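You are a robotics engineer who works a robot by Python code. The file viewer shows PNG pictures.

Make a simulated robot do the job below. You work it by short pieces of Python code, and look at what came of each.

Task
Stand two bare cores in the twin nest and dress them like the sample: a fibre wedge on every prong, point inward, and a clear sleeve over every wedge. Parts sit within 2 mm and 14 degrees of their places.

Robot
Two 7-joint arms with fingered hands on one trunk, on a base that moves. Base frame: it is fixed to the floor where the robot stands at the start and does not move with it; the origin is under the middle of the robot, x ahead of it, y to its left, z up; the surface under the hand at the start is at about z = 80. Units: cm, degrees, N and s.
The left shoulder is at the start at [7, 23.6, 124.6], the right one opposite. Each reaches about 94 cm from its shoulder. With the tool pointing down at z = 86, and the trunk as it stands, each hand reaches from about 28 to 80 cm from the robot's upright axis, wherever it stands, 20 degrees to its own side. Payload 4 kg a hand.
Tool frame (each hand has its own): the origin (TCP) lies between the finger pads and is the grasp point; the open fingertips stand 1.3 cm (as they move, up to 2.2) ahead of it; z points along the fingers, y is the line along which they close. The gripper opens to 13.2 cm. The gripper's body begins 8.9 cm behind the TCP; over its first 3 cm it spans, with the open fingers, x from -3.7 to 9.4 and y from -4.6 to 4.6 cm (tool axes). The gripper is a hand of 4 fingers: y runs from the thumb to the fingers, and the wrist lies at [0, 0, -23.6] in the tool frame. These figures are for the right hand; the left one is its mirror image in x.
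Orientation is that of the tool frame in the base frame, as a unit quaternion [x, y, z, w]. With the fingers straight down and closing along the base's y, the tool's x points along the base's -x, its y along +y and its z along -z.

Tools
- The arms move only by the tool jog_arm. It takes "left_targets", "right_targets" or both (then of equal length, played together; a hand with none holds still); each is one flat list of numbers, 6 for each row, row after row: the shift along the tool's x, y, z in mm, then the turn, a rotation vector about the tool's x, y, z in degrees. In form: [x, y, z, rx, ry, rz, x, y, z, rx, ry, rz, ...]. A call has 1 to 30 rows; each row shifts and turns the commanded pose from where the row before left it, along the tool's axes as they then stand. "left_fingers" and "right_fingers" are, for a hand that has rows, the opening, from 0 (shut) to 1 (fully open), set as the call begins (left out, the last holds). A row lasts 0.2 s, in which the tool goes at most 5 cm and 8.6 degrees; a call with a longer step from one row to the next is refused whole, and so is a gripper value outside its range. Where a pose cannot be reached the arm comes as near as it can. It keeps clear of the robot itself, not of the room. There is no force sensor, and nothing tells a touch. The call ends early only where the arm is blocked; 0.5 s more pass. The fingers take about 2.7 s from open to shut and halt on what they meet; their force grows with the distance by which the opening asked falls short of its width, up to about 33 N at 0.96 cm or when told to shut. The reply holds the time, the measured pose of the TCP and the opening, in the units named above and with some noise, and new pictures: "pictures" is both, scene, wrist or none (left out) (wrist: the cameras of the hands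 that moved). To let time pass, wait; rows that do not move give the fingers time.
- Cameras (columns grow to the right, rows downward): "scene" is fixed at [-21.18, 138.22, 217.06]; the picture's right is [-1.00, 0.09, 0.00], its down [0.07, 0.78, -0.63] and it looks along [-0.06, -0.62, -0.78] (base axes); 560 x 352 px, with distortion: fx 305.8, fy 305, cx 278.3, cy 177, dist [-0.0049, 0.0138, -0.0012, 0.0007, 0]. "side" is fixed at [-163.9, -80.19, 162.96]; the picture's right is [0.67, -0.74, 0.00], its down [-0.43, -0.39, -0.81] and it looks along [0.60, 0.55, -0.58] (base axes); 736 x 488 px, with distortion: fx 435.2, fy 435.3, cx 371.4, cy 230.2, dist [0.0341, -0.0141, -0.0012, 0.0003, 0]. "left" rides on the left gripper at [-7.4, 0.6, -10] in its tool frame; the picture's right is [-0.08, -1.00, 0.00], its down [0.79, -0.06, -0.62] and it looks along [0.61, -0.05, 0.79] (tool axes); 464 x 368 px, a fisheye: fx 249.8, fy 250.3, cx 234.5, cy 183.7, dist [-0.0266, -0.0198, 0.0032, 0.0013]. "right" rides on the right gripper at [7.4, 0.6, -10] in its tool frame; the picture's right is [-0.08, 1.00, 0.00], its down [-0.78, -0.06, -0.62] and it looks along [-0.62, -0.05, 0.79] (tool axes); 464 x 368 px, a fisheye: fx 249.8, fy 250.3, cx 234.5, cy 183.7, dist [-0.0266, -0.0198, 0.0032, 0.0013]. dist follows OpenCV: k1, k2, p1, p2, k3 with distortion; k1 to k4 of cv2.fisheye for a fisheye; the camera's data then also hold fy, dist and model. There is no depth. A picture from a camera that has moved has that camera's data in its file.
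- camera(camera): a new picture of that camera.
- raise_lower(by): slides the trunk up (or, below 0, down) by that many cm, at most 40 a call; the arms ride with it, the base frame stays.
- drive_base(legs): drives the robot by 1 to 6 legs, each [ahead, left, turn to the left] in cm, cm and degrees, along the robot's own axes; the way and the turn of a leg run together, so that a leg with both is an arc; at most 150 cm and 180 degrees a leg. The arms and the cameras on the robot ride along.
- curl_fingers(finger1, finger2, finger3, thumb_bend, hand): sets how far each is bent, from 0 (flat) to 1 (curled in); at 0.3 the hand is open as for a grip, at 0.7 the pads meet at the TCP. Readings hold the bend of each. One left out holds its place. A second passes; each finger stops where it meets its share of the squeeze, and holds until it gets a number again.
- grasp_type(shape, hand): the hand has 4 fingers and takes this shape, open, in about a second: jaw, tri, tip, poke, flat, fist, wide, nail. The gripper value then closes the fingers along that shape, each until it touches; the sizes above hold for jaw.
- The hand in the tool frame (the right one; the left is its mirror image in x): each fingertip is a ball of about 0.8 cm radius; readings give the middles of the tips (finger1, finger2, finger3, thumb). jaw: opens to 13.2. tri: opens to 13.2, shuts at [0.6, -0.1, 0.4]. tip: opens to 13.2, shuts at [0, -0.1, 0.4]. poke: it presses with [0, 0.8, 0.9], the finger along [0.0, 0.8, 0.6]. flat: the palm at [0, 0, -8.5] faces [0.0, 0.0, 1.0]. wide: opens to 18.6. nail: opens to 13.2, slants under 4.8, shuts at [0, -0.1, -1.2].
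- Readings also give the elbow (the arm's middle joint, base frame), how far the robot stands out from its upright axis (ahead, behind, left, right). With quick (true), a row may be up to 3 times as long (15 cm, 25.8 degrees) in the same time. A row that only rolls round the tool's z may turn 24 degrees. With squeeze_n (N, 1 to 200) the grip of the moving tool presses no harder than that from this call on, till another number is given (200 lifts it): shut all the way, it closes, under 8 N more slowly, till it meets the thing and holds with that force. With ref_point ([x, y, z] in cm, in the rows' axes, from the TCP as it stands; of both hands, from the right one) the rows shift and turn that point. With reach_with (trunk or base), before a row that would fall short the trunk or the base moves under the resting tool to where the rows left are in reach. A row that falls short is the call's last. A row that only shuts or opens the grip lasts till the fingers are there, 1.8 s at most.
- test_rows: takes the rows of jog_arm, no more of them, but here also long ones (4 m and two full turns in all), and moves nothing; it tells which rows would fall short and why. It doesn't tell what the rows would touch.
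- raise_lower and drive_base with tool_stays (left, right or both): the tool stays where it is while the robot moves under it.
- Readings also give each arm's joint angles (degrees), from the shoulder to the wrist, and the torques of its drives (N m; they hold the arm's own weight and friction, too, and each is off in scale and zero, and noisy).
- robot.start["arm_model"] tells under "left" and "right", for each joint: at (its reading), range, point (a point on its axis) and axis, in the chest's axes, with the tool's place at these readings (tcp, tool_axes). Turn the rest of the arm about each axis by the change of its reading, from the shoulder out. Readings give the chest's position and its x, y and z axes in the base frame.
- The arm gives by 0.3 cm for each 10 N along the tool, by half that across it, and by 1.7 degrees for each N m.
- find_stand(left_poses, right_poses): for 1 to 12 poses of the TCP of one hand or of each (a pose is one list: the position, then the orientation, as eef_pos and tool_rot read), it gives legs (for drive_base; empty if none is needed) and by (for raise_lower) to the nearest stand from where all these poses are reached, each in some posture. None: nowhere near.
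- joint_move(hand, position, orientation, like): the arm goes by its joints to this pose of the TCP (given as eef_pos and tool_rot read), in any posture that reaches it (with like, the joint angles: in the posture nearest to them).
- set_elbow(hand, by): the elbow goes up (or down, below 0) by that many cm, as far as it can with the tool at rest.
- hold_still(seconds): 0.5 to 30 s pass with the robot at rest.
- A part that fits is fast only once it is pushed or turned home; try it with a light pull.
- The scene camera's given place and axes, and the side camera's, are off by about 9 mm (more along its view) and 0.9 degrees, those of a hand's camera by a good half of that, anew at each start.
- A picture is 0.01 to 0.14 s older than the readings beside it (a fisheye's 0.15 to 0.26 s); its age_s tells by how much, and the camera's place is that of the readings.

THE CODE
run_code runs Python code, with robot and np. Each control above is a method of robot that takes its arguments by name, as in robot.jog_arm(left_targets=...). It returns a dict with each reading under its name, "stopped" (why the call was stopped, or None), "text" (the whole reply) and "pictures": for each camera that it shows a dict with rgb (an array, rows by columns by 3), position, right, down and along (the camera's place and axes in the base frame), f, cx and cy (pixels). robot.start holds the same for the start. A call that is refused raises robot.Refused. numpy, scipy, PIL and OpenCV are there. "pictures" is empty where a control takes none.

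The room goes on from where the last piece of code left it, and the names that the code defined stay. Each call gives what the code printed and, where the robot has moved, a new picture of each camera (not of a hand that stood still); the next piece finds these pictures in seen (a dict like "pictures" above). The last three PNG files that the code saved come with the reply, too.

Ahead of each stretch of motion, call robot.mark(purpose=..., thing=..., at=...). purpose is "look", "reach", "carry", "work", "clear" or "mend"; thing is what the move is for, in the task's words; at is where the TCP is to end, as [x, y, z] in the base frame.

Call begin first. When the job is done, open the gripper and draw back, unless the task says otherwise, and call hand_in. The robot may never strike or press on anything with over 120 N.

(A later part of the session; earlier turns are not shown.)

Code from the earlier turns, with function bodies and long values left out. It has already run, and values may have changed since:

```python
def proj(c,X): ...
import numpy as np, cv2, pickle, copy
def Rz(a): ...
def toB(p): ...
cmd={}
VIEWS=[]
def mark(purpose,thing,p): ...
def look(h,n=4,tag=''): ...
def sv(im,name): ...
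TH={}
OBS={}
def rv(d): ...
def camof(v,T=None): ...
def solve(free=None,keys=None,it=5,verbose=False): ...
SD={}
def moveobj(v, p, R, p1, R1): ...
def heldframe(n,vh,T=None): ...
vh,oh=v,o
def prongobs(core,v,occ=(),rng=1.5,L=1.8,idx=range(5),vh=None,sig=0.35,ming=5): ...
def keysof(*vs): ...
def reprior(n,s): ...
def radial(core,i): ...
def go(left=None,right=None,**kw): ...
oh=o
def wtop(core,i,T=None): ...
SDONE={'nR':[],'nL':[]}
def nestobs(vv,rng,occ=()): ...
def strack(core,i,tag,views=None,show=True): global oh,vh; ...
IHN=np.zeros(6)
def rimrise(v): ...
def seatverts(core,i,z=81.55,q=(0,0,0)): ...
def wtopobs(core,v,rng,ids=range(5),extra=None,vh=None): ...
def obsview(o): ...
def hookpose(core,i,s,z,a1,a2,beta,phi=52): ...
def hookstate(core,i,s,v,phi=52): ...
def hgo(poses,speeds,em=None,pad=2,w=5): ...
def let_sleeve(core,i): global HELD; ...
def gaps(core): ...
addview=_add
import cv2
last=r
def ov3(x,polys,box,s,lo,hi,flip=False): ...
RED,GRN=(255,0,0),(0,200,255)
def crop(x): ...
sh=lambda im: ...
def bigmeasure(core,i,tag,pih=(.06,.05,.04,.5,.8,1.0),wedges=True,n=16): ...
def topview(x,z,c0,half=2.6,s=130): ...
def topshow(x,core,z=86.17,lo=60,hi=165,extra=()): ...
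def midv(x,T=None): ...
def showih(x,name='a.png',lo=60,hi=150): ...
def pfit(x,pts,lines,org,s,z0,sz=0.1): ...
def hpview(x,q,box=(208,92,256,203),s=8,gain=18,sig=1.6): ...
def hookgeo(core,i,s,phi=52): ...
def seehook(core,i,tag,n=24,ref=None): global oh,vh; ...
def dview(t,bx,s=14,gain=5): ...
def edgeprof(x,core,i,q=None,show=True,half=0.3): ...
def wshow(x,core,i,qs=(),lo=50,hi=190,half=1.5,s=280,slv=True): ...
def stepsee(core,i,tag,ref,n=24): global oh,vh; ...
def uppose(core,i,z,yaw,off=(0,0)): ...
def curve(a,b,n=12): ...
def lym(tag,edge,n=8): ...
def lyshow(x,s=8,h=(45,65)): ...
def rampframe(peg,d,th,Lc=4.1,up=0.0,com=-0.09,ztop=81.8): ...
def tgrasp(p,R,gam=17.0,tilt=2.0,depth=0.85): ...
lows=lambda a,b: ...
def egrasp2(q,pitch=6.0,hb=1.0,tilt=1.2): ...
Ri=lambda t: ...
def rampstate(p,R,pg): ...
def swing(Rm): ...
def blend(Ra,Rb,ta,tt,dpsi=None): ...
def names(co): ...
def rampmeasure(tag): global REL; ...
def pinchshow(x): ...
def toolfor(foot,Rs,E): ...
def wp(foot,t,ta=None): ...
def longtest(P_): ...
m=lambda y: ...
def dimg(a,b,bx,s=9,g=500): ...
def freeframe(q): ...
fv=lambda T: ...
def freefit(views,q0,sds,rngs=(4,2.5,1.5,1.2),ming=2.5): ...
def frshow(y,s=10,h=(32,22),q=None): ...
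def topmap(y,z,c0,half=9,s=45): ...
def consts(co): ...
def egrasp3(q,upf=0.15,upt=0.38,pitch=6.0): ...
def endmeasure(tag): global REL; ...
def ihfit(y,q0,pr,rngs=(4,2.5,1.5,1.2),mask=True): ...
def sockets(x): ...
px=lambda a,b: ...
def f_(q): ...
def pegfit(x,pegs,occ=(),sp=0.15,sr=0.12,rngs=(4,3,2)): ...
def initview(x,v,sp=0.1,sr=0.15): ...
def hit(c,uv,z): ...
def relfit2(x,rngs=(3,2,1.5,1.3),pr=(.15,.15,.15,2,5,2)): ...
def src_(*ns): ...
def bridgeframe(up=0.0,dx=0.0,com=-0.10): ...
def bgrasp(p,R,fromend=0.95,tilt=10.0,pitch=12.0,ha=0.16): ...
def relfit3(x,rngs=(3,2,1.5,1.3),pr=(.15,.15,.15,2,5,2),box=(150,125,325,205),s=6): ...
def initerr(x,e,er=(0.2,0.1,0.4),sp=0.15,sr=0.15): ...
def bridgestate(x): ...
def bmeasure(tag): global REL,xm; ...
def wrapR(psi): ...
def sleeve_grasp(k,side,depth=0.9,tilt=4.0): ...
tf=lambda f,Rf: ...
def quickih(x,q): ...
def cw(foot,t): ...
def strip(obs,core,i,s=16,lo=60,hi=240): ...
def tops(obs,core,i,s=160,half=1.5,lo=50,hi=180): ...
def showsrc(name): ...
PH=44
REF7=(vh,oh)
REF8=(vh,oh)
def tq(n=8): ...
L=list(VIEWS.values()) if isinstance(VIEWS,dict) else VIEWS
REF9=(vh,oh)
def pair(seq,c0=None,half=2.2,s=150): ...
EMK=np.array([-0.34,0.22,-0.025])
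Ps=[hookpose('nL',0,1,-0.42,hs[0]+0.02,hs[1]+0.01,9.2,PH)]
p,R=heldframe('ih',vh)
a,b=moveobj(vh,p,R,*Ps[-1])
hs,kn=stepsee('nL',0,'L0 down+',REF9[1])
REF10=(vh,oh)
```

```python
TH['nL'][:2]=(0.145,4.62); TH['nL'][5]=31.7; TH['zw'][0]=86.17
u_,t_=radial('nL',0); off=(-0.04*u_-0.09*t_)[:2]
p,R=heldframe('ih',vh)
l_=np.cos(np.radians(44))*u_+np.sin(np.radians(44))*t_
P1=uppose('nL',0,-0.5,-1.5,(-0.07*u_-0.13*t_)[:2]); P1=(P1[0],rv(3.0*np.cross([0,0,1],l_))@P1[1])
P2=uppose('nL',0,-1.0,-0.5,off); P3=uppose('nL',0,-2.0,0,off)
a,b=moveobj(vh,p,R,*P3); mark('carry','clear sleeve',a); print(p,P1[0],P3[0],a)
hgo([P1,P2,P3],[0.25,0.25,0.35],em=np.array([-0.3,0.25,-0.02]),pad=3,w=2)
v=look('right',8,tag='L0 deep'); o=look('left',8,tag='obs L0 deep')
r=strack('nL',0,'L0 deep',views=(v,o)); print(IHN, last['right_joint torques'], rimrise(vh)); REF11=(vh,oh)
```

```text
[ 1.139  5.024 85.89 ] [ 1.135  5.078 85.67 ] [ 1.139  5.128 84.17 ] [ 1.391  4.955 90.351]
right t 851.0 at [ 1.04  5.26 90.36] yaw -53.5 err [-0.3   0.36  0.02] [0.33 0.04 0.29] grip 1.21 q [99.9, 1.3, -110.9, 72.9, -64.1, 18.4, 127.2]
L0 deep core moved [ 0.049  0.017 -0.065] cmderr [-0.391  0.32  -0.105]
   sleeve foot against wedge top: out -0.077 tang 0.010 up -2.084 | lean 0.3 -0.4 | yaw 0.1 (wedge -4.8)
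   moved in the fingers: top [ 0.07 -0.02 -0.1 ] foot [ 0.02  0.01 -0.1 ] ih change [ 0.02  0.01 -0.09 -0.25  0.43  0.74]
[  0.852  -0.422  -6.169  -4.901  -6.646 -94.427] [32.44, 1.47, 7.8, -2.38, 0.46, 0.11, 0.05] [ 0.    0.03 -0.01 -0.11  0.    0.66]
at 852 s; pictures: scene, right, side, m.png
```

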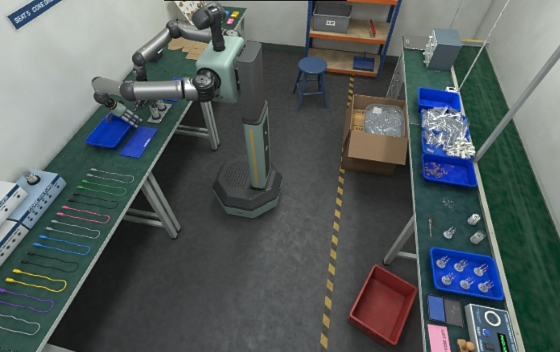

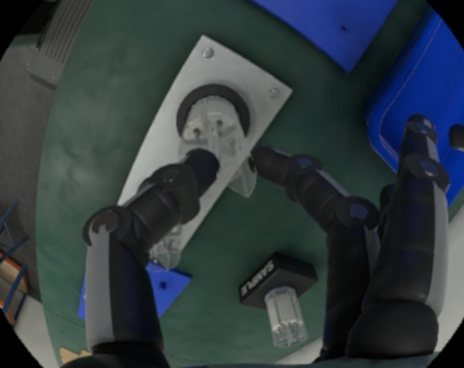

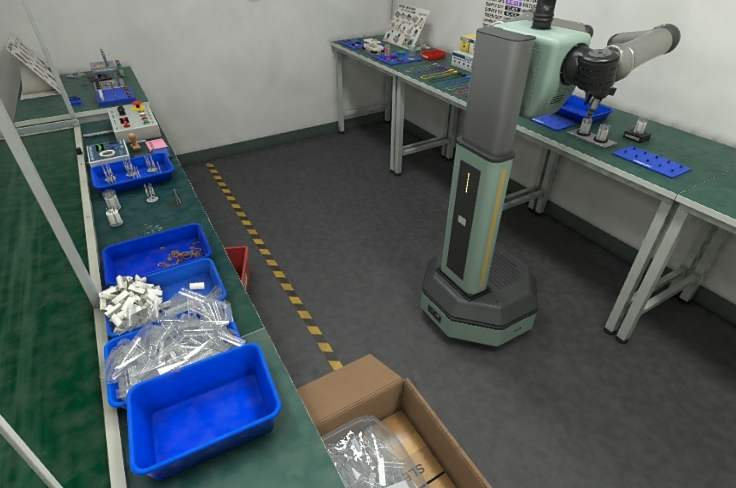

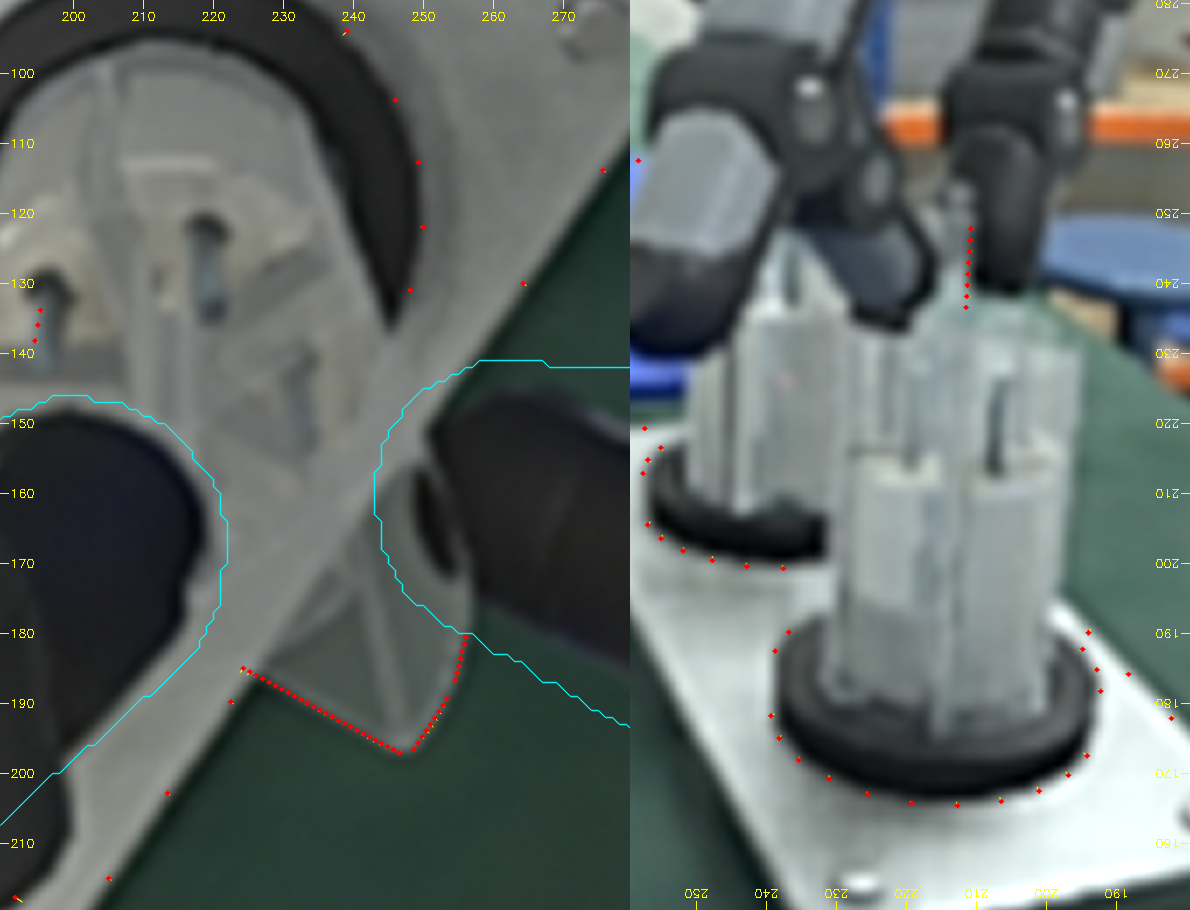

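```python
v,o=let_sleeve('nL',0); REF12=(v,o); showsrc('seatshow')
```

```text
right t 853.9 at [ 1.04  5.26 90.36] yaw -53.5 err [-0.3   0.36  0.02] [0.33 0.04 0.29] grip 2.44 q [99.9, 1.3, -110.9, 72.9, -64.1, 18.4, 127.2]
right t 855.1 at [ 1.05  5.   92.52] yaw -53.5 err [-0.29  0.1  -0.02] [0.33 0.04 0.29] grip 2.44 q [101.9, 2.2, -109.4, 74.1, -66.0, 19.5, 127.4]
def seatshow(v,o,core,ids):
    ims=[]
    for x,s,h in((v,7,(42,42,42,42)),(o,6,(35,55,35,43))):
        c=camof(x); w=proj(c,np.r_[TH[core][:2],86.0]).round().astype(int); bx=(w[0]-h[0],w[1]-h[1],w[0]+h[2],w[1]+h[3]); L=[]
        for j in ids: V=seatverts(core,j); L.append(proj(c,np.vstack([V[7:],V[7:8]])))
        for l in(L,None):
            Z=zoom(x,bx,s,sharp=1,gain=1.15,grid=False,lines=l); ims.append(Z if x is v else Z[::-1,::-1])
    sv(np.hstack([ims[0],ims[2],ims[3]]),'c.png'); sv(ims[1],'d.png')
at 855 s; pictures: scene, right, side, c.png, d.png
```

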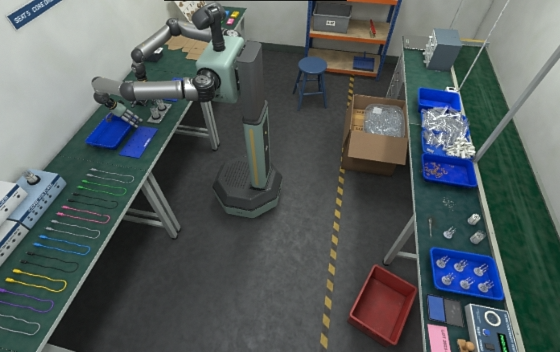

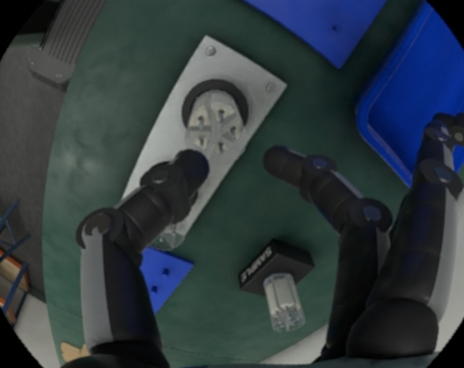

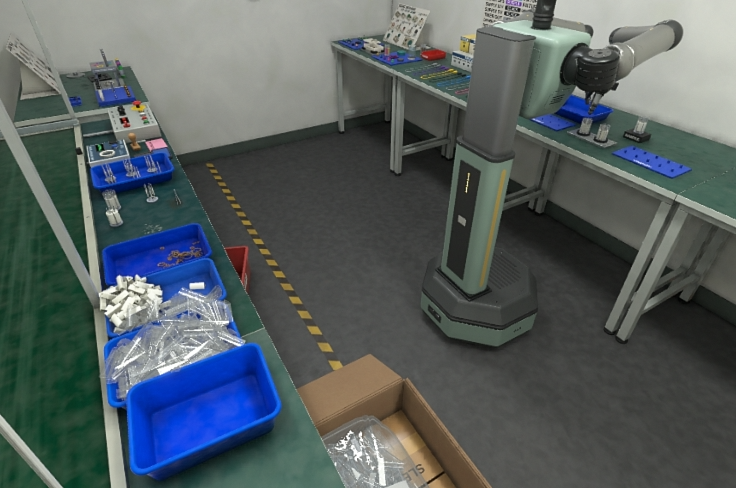

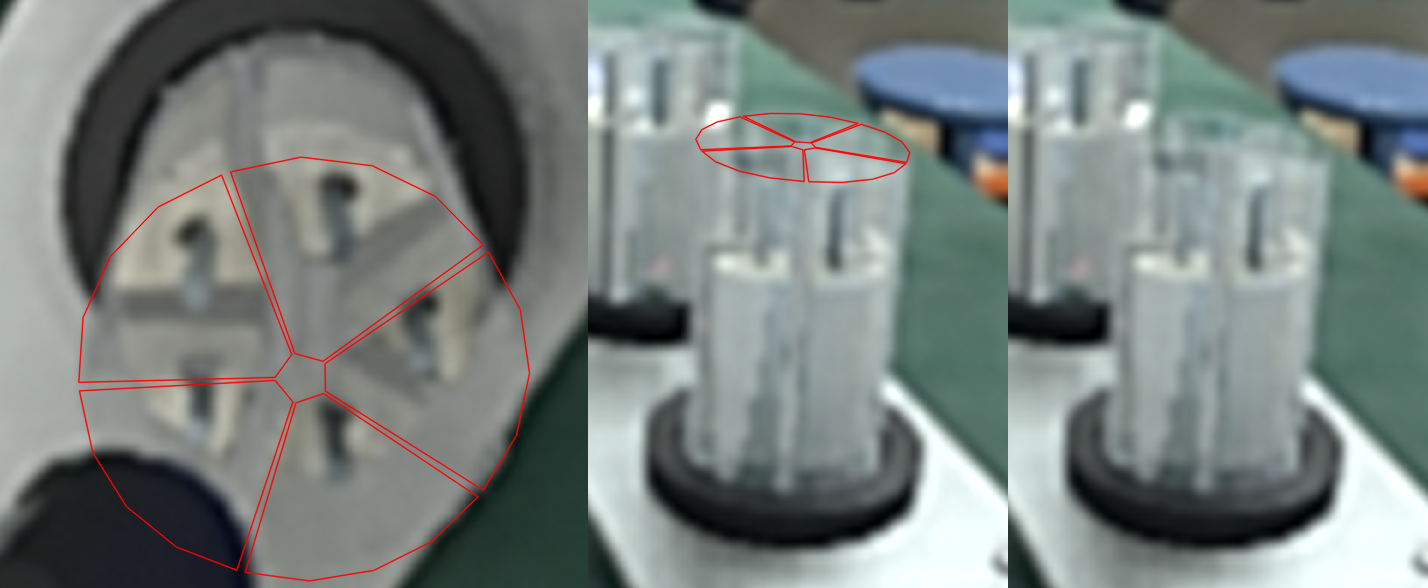

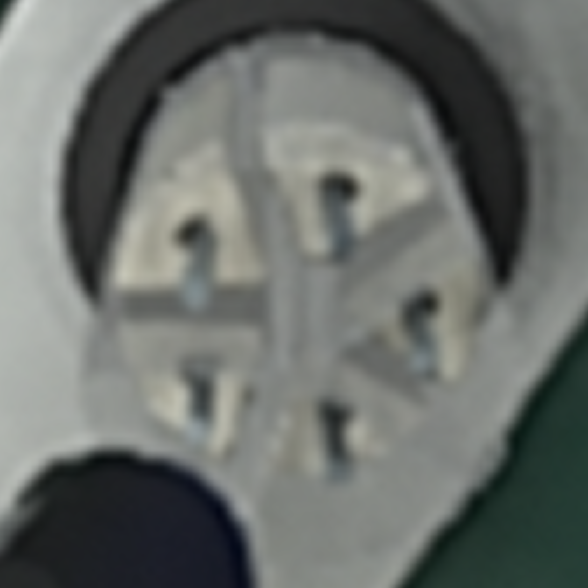

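```python
o=look('left',32,tag='final obs'); obsview(o); nestobs(o,1.5); solve(['v%d'%o['id']],keysof(o))
for k in keysof(o): OBS.pop(k)
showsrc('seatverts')
def rimview(x,cores,box,s,flip,lo=40,hi=230):
    polys=[(seatverts(c,j)[7:],RED) for c in cores for j in range(5)]
    return ov3(x,polys,box,s,lo,hi,flip)
c=camof(o); wL=proj(c,np.r_[TH['nL'][:2],86.0]); wR=proj(c,np.r_[TH['nR'][:2],86.0]); print(wL,wR)
bx=(int(wL[0]-28),int(wL[1]-52),int(wR[0]+22),int(wR[1]+28)); print(bx)
sv(rimview(o,('nL','nR'),bx,11,True),'a.png'); OF=o
sv(np.clip(cv2.resize(o['rgbf'].astype(np.float32),None,fx=2.5,fy=2.5,interpolation=cv2.INTER_CUBIC),0,255).astype(np.uint8)[::-1,::-1],'b.png')
```

```text
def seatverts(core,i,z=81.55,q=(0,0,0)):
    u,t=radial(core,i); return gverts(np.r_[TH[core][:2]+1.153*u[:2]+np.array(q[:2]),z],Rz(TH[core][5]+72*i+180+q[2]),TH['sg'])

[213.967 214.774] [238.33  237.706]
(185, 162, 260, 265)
at 855 s; pictures: a.png, b.png
```

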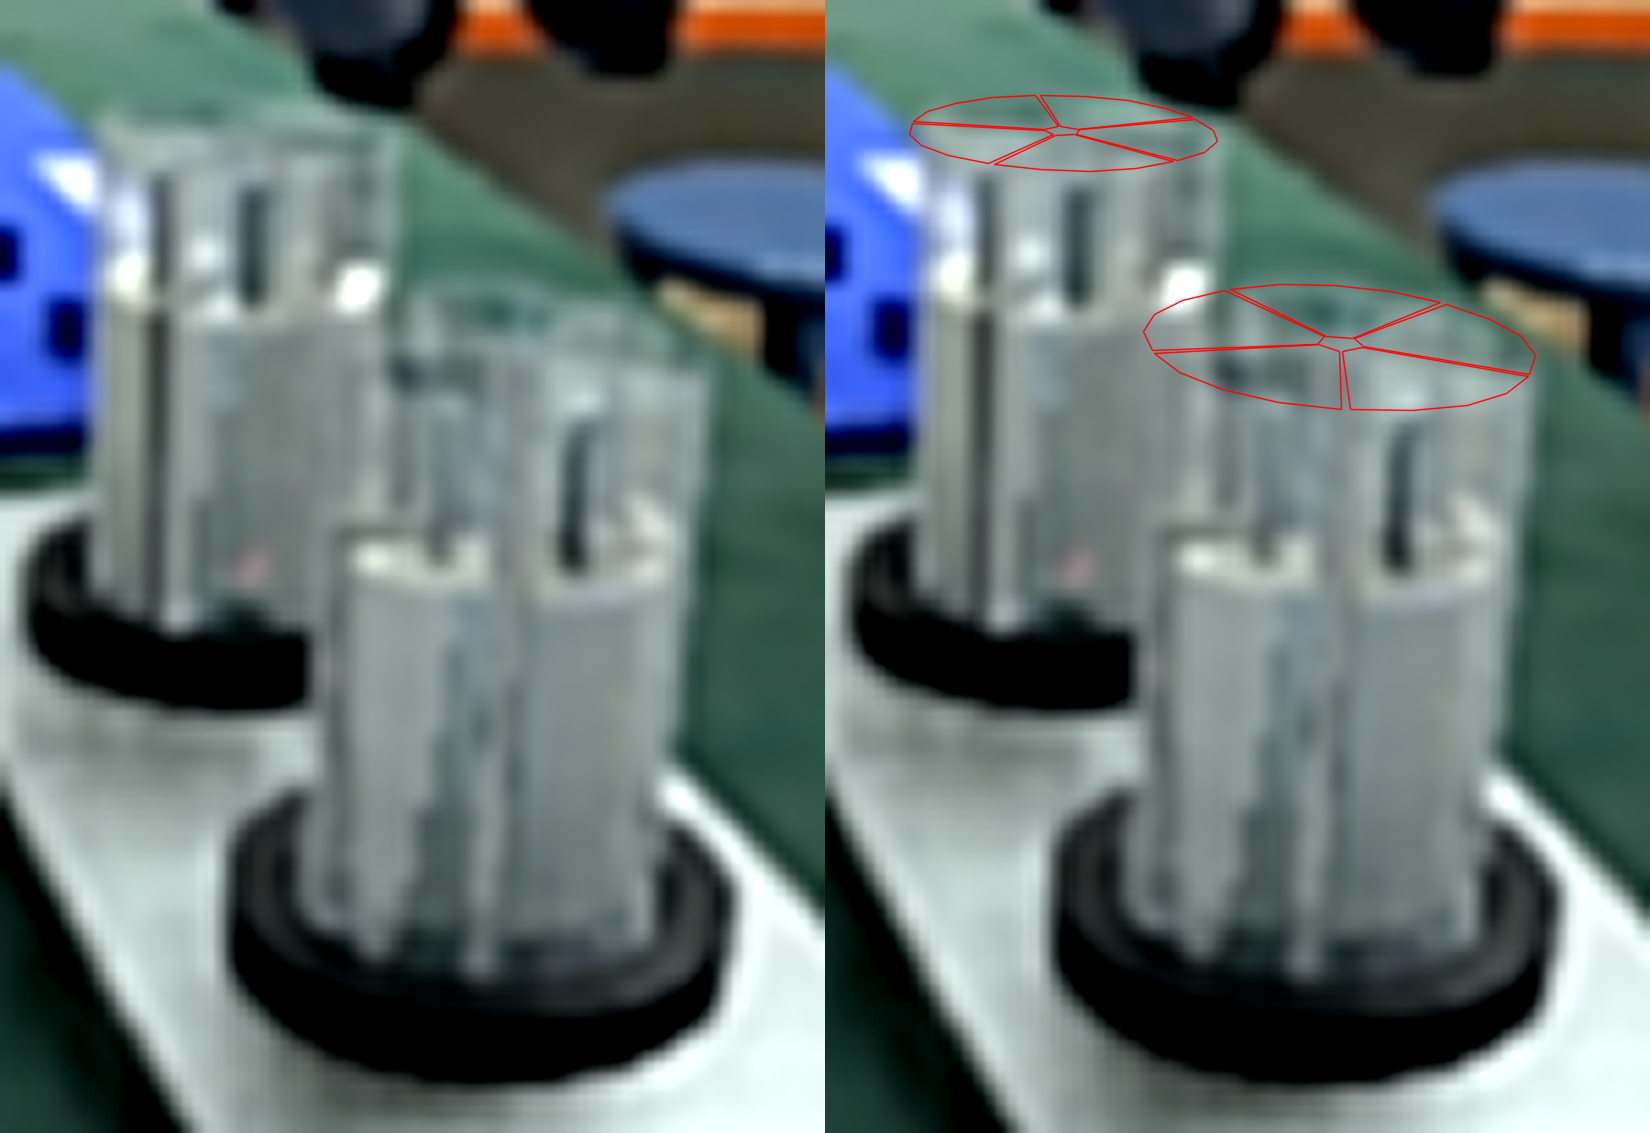

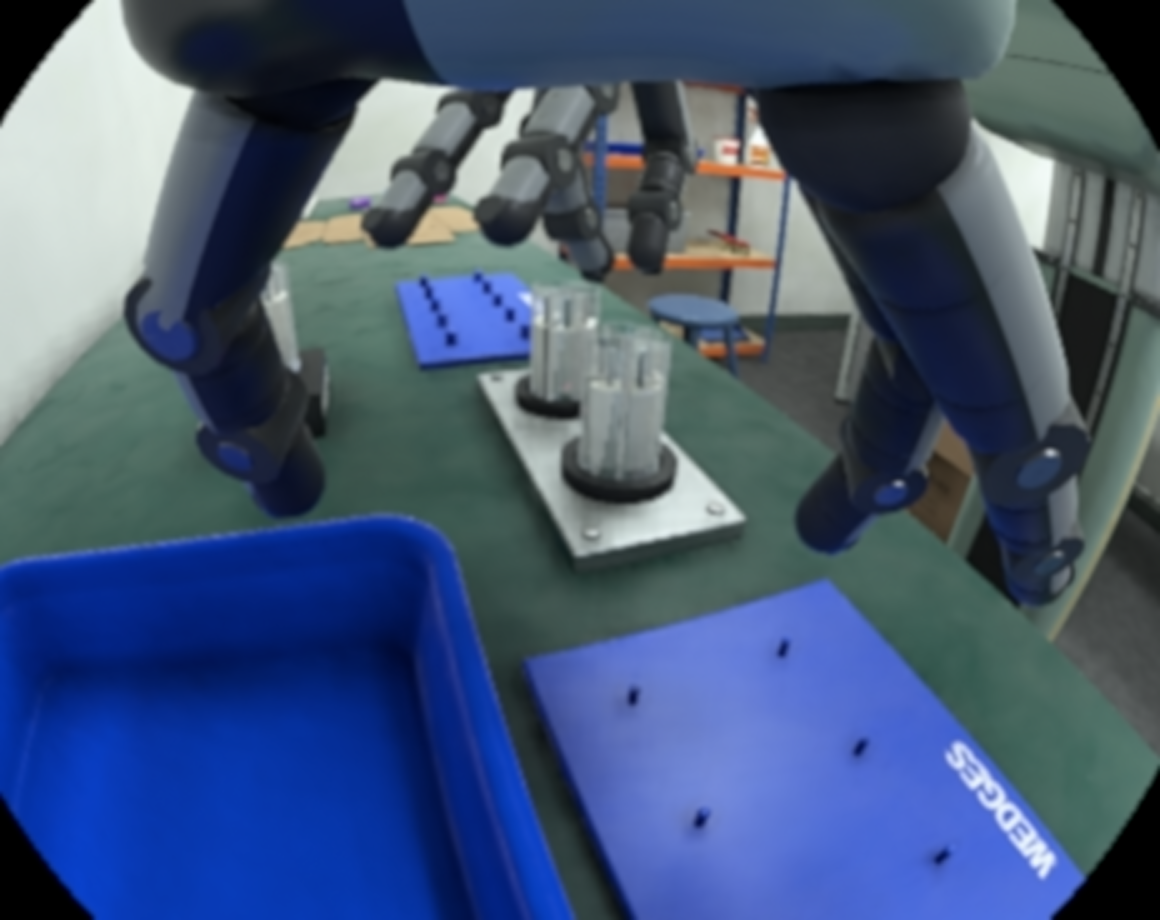

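```python
v=look('right',32,tag='final L'); addview(v)
for rng in(4,2): nestobs(v,rng); solve(['v%d'%v['id']],keysof(v))
core='nL'; QS=['q%s%d'%(core,j) for j in range(5)]; KEEP={n:TH[n].copy() for n in QS+[core,'zw']}
for n in QS: TH[n][:]=0; reprior(n,[.15,.15,5])
reprior(core,[.05,.05,.005,.02,.02,1.0])
for rng in(2.5,1.8,1.2):
    wtopobs(core,v,rng,vh=v); prongobs(core,v,[],rng=min(rng,1.5),vh=v,L=1.45); solve([core,'v%d'%v['id']]+QS,keysof(v),it=4)
print(TH[core],[TH[n].round(2).tolist() for n in QS]); gaps(core)
for k in keysof(v): OBS.pop(k)
VL=v
def both(v,core,s=170,half=2.7):
    out=[]
    for z,kind in((86.17,'w'),(88.26,'s')):
        im,f=topview(v,z,TH[core][:2],half=half,s=s); A=np.clip((im-50)/(190-50)*255,0,255).astype(np.uint8).copy()
        for j in range(5):
            P_=wtop(core,j) if kind=='w' else seatverts(core,j)[7:]
            cv2.polylines(A,[f(P_).round().astype(np.int32)],True,GRN if kind=='w' else RED,1,cv2.LINE_AA)
        out.append(A)
    return np.hstack(out)
sv(both(v,core),'a.png')
im,f=topview(v,88.26,TH[core][:2],half=2.7,s=170); sv(np.clip((im-70)/(170-70)*255,0,255).astype(np.uint8),'b.png')
```

```text
[ 0.141  4.645 81.183 -0.     0.001 30.652] [[0.0, 0.0, 0.0], [0.0, 0.0, 0.0], [0.0, 0.0, 0.0], [0.0, 0.0, 0.0], [0.0, 0.0, 0.0]]
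   gaps i|i+1 (inner, outer) [(0.31, 0.33), (0.31, 0.33), (0.31, 0.33), (0.31, 0.33), (0.31, 0.33)]
at 855 s; pictures: a.png, b.png
```

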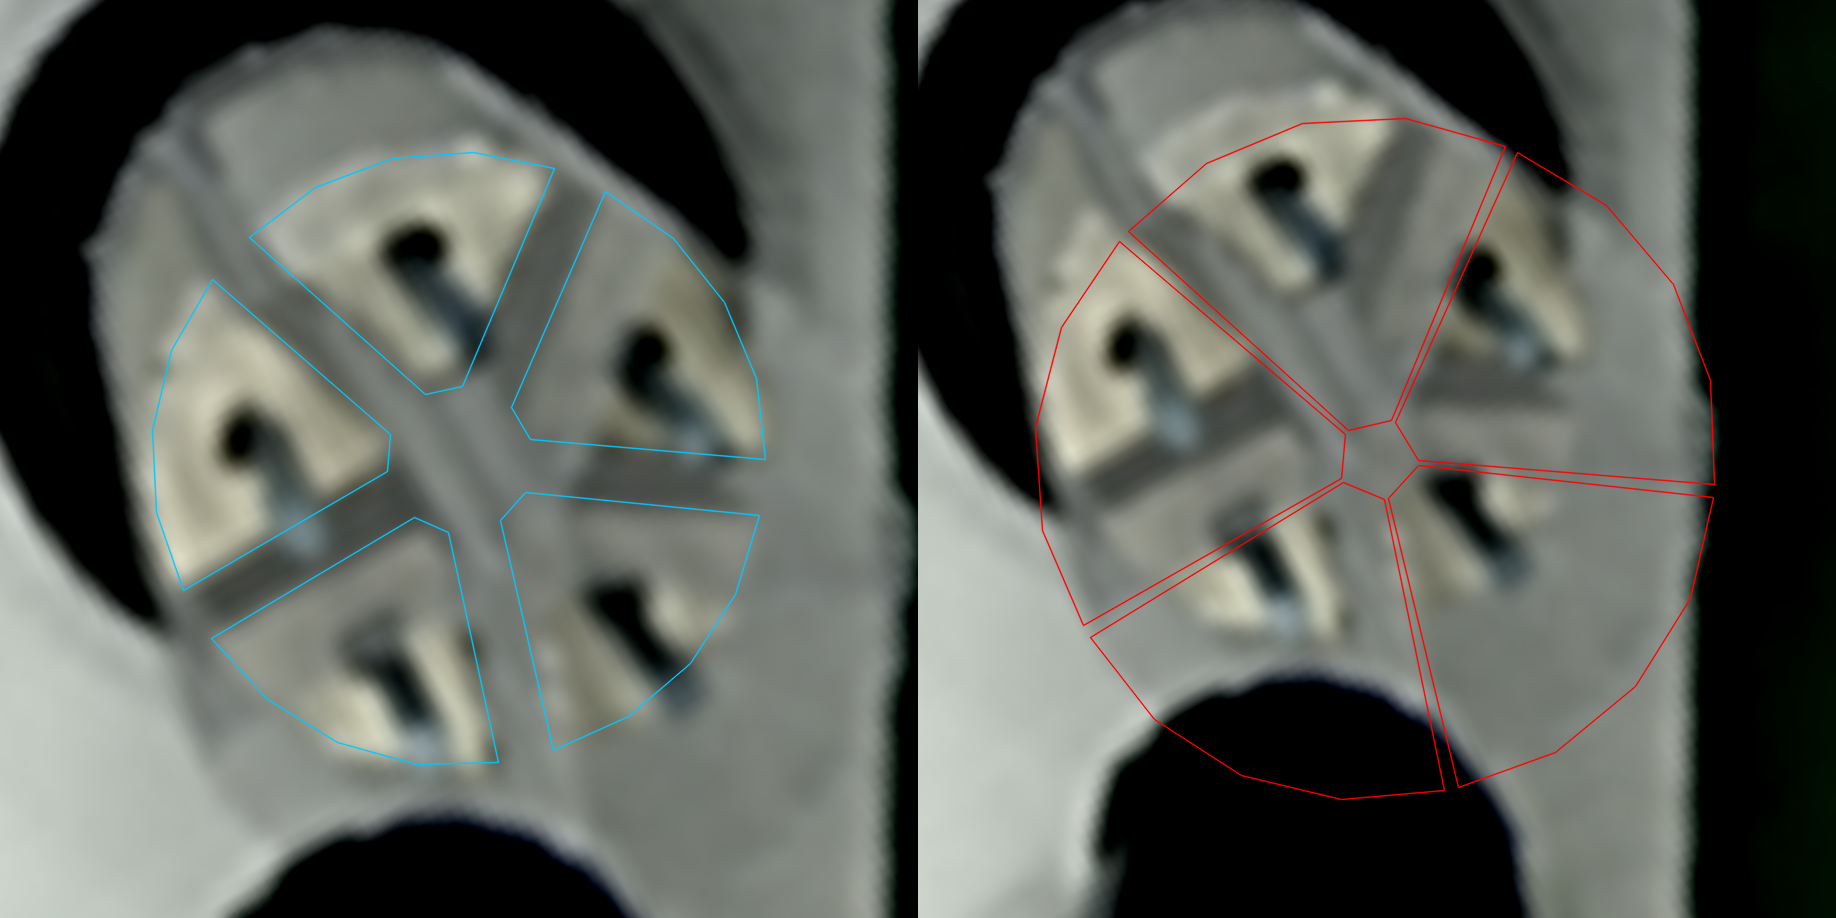

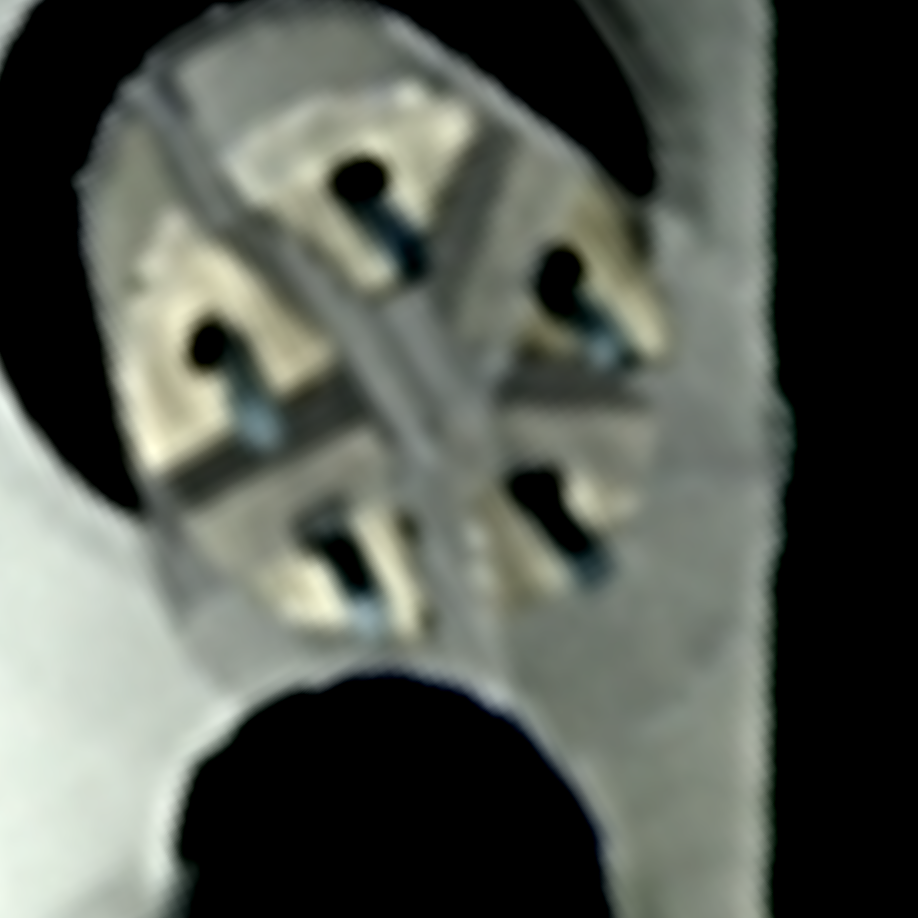

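```python
for n in QS+[core,'zw']: TH[n][:]=KEEP[n]
TH['nL'][:2]=(0.141,4.635); TH['nL'][5]=31.0
b,R0=cmd['right']; print(b,last['right_joint angles'],toB(np.zeros(3)))
WAY=[(b+[-2.0,-0.6,2.0],Rz(8)@R0,1.5),(np.array([-9.0,0.0,94.5]),Rz(48)@R0,2.0)]
r=go(right=WAY+[(np.array([-16.0,-7.0,101.0]),Rz(48)@R0,2.5)],test=True); print(r['text'] if isinstance(r,dict) else r)
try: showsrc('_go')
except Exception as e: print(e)
```

```text
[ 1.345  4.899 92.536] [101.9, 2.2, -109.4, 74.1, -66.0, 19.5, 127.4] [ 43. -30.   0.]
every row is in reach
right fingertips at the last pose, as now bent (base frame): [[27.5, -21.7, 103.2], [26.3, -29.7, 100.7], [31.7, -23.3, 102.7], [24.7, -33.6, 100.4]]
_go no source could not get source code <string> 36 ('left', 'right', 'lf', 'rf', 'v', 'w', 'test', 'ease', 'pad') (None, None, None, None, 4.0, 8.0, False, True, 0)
at 855 s; pictures: scene, side
```

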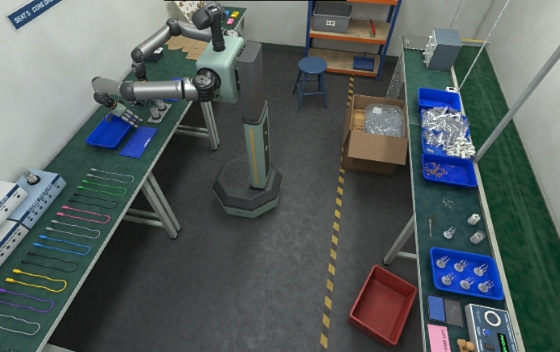

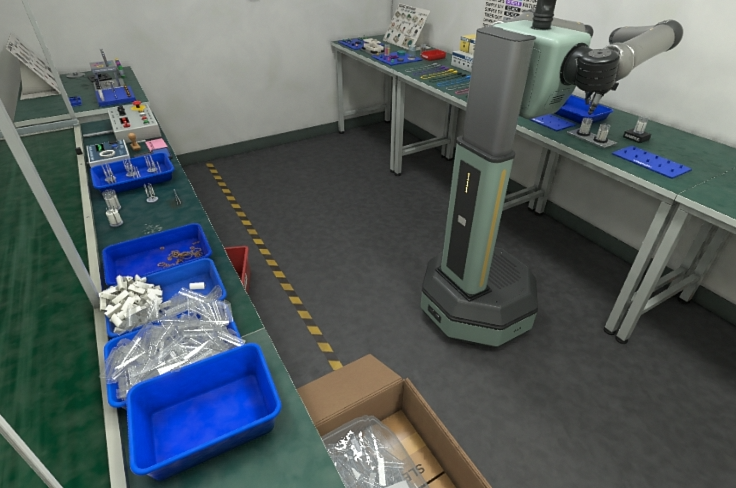

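```python
mark('clear','clear sleeve',WAY[-1][0])
go(right=WAY,rf=1.0,w=6,pad=2)
v=look('right',32,tag='final front'); addview(v)
for rng in(5,3,1.5): nestobs(v,rng); solve(['v%d'%v['id']],keysof(v))
for k in keysof(v): OBS.pop(k)
VF=v; c=camof(v); print(c['position'])
ims=[]
for core in('nL','nR'):
    w=proj(c,np.r_[TH[core][:2],85.0]).round().astype(int); bx=(w[0]-38,w[1]-56,w[0]+38,w[1]+56)
    ims.append(ov3(v,[(seatverts(core,j)[7:],RED) for j in range(5)]+[(wtop(core,j),GRN) for j in range(5)],bx,10,30,200,True))
sv(ims[0],'a.png'); sv(ims[1],'b.png')
sv(np.clip(cv2.resize(v['rgbf'].astype(np.float32),None,fx=3,fy=3,interpolation=cv2.INTER_CUBIC)*1.2,0,255).astype(np.uint8)[::-1,::-1],'c.png')
```

```text
right t 857.8 at [-9.15  0.17 94.46] yaw -5.6 err [-0.15  0.17 -0.04] [-0.02  0.04  0.26] grip 13.01 q [109.0, 10.8, -112.5, 98.7, -63.2, 22.5, 93.6]
[-14.725   0.283 104.624]
at 858 s; pictures: scene, right, side, a.png, b.png, c.png
```

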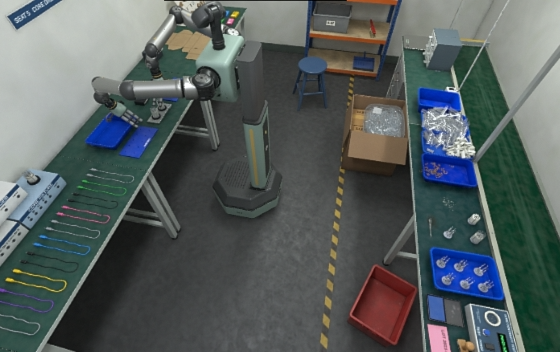

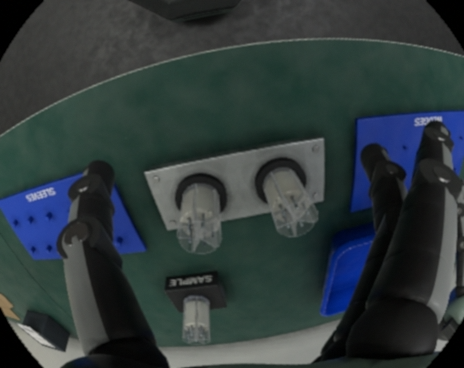

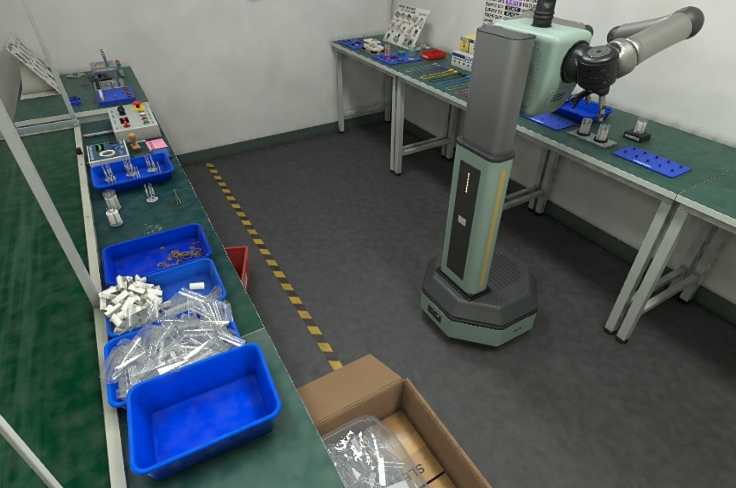

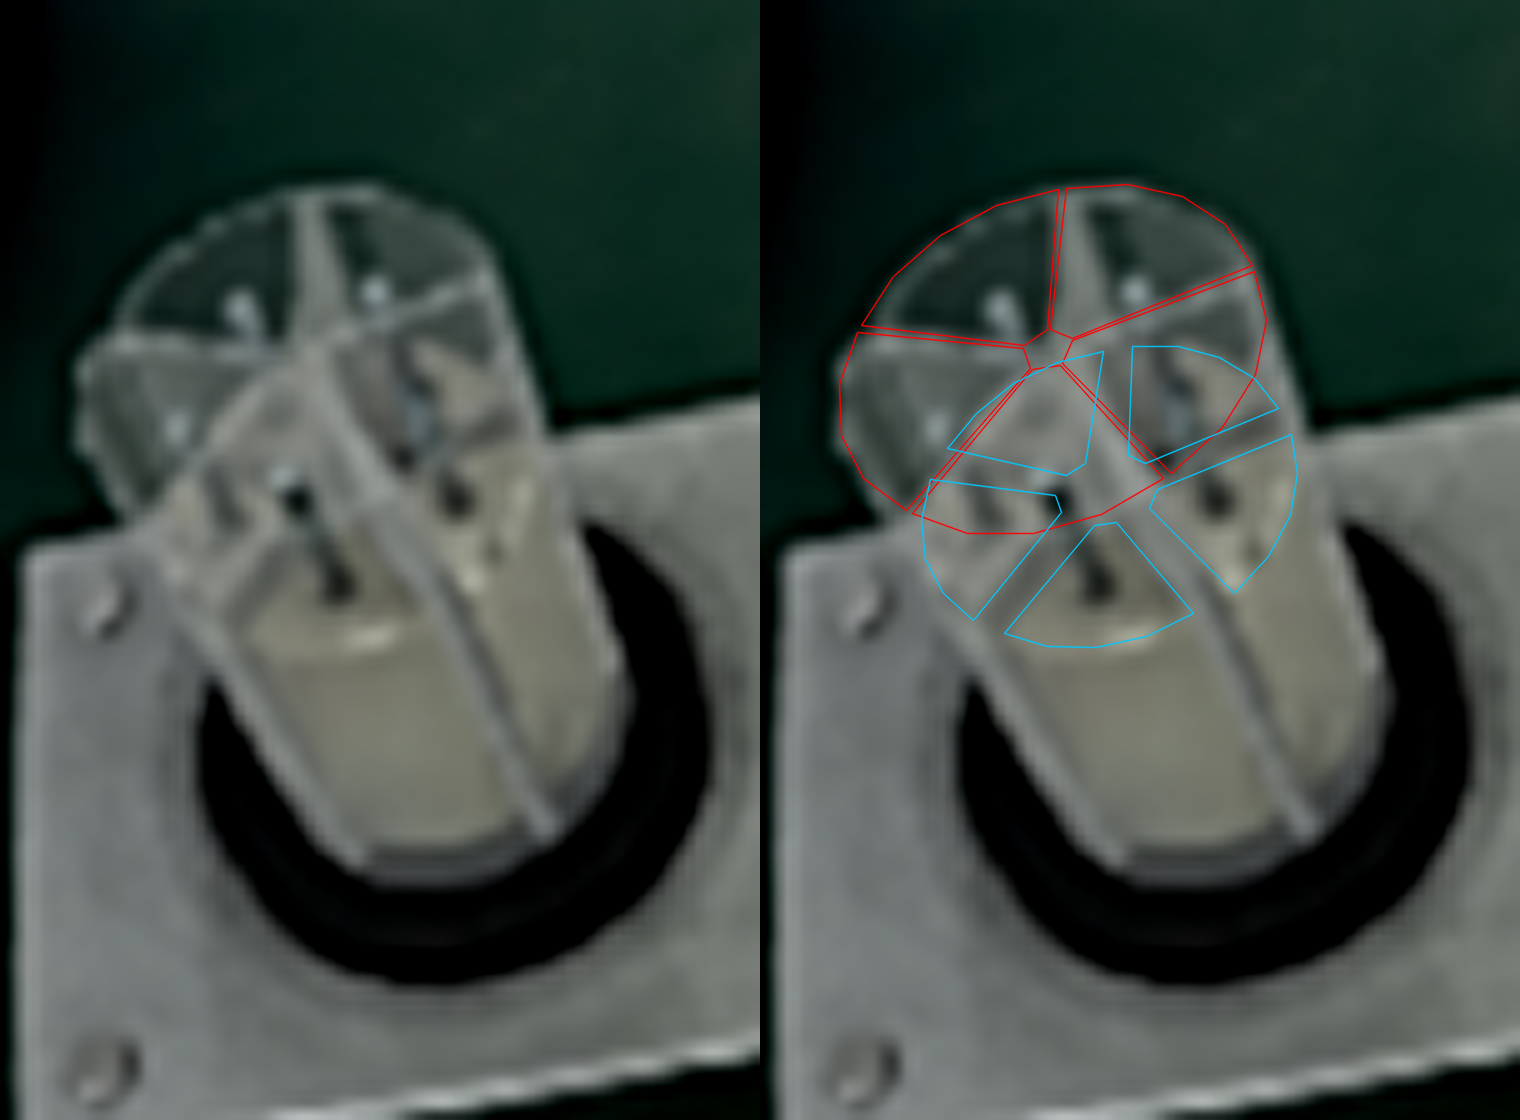

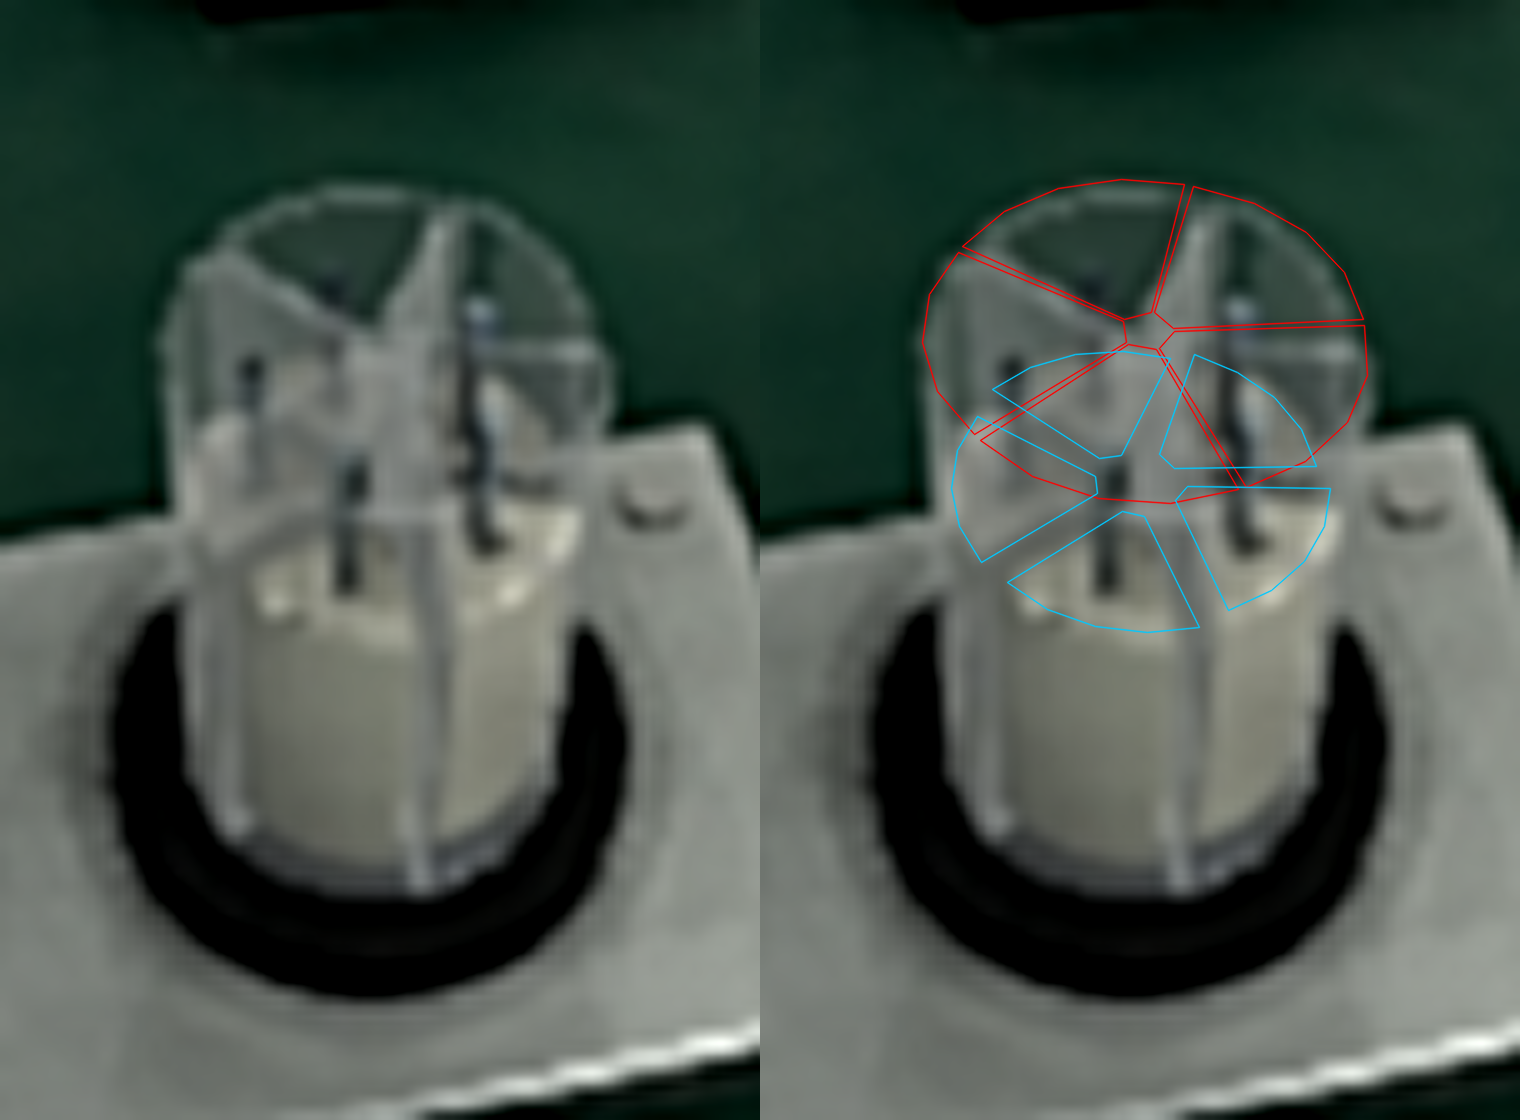

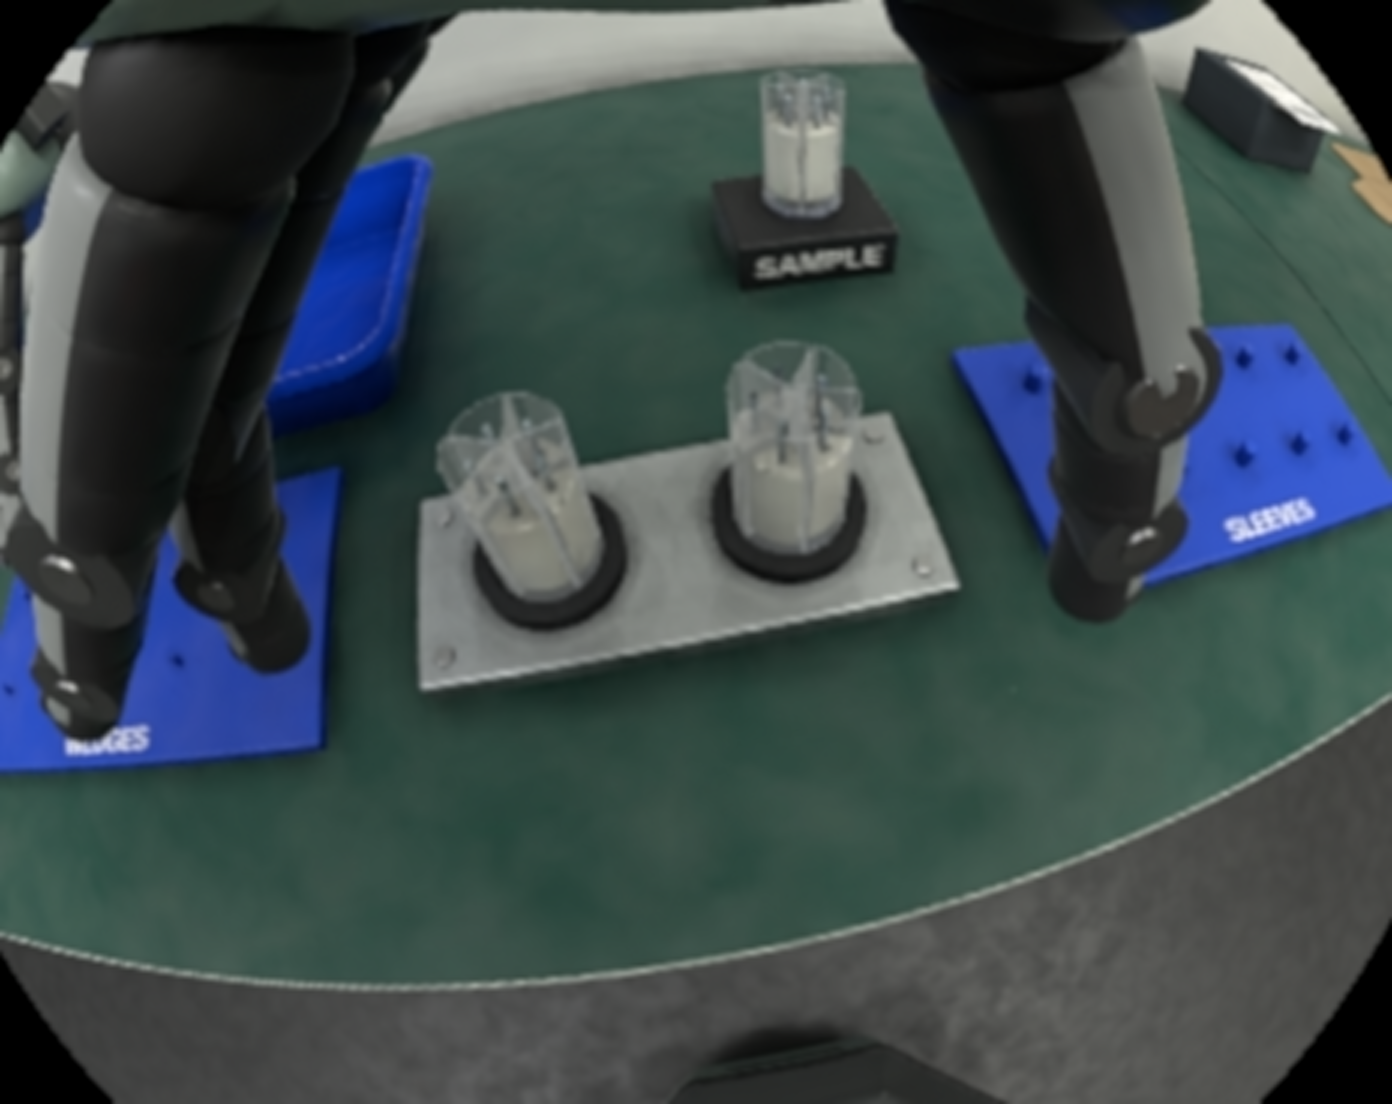

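```python
o=look('left',32,tag='final obs2'); obsview(o); nestobs(o,1.5); solve(['v%d'%o['id']],keysof(o))
for k in keysof(o): OBS.pop(k)
v=VF; KC={n:TH[n].copy() for n in('nL','nR')}; SD_=dict(SDONE)
for core in('nL','nR'):
    reprior(core,[.06,.06,.005,.02,.02,5])
    for rng in(2.5,1.8,1.2):
        n1=prongobs(core,v,[],rng=rng,vh=v,L=1.45); n2=prongobs(core,o,[],rng=min(rng,1.5),vh=v,L=1.45); solve([core],keysof(v,o),it=4)
    print(core,TH[core].round(2),SD[core].round(2),n1,n2)
    for k in keysof(v,o): OBS.pop(k)
ims=[]
for core in('nL','nR'):
    im,f=topview(v,88.26,TH[core][:2],half=2.7,s=170); A=np.clip((im-30)/(170-30)*255,0,255).astype(np.uint8).copy()
    cp=camof(v)['position']
    for j in range(5):
        cv2.polylines(A,[f(seatverts(core,j)[7:]).round().astype(np.int32)],True,RED,1,cv2.LINE_AA)
        P_=np.r_[TH[core][:2]+1.153*radial(core,j)[0][:2],87.8][None]; Q=cp+(P_-cp)*((88.26-cp[2])/(P_[:,2]-cp[2]))[:,None]
        cv2.circle(A,tuple(int(t) for t in f(Q)[0].round()),17,(255,255,0),1,cv2.LINE_AA)
    cv2.line(A,(20,890),(54,890),(255,255,255),4); ims.append(A)
sv(np.hstack(ims),'a.png')
c=camof(v); w=proj(c,np.array([18.2,-9.5,87.0])).round().astype(int); bx=(w[0]-25,w[1]-35,w[0]+25,w[1]+35)
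Z=ov3(v,[],bx,13,30,200,True); sv(Z[:,:Z.shape[1]//2],'b.png')
c=camof(o); wL=proj(c,np.r_[TH['nL'][:2],86.0]); wR=proj(c,np.r_[TH['nR'][:2],86.0]); bx=(int(wL[0]-28),int(wL[1]-52),int(wR[0]+22),int(wR[1]+28))
sv(ov3(o,[(seatverts(cc,j)[7:],RED) for cc in('nL','nR') for j in range(5)]+[(seatverts('nL',j)[2:7],GRN) for j in (0,1)],bx,11,40,230,True),'c.png')
```

```text
nL [ 0.17  4.65 81.18 -0.    0.   29.6 ] [0.02 0.01 0.   0.02 0.02 0.52] 17 22
nR [ 0.22 -4.23 81.18 -0.    0.    8.31] [0.02 0.01 0.   0.02 0.02 0.55] 27 17
at 858 s; pictures: a.png, b.png, c.png
```

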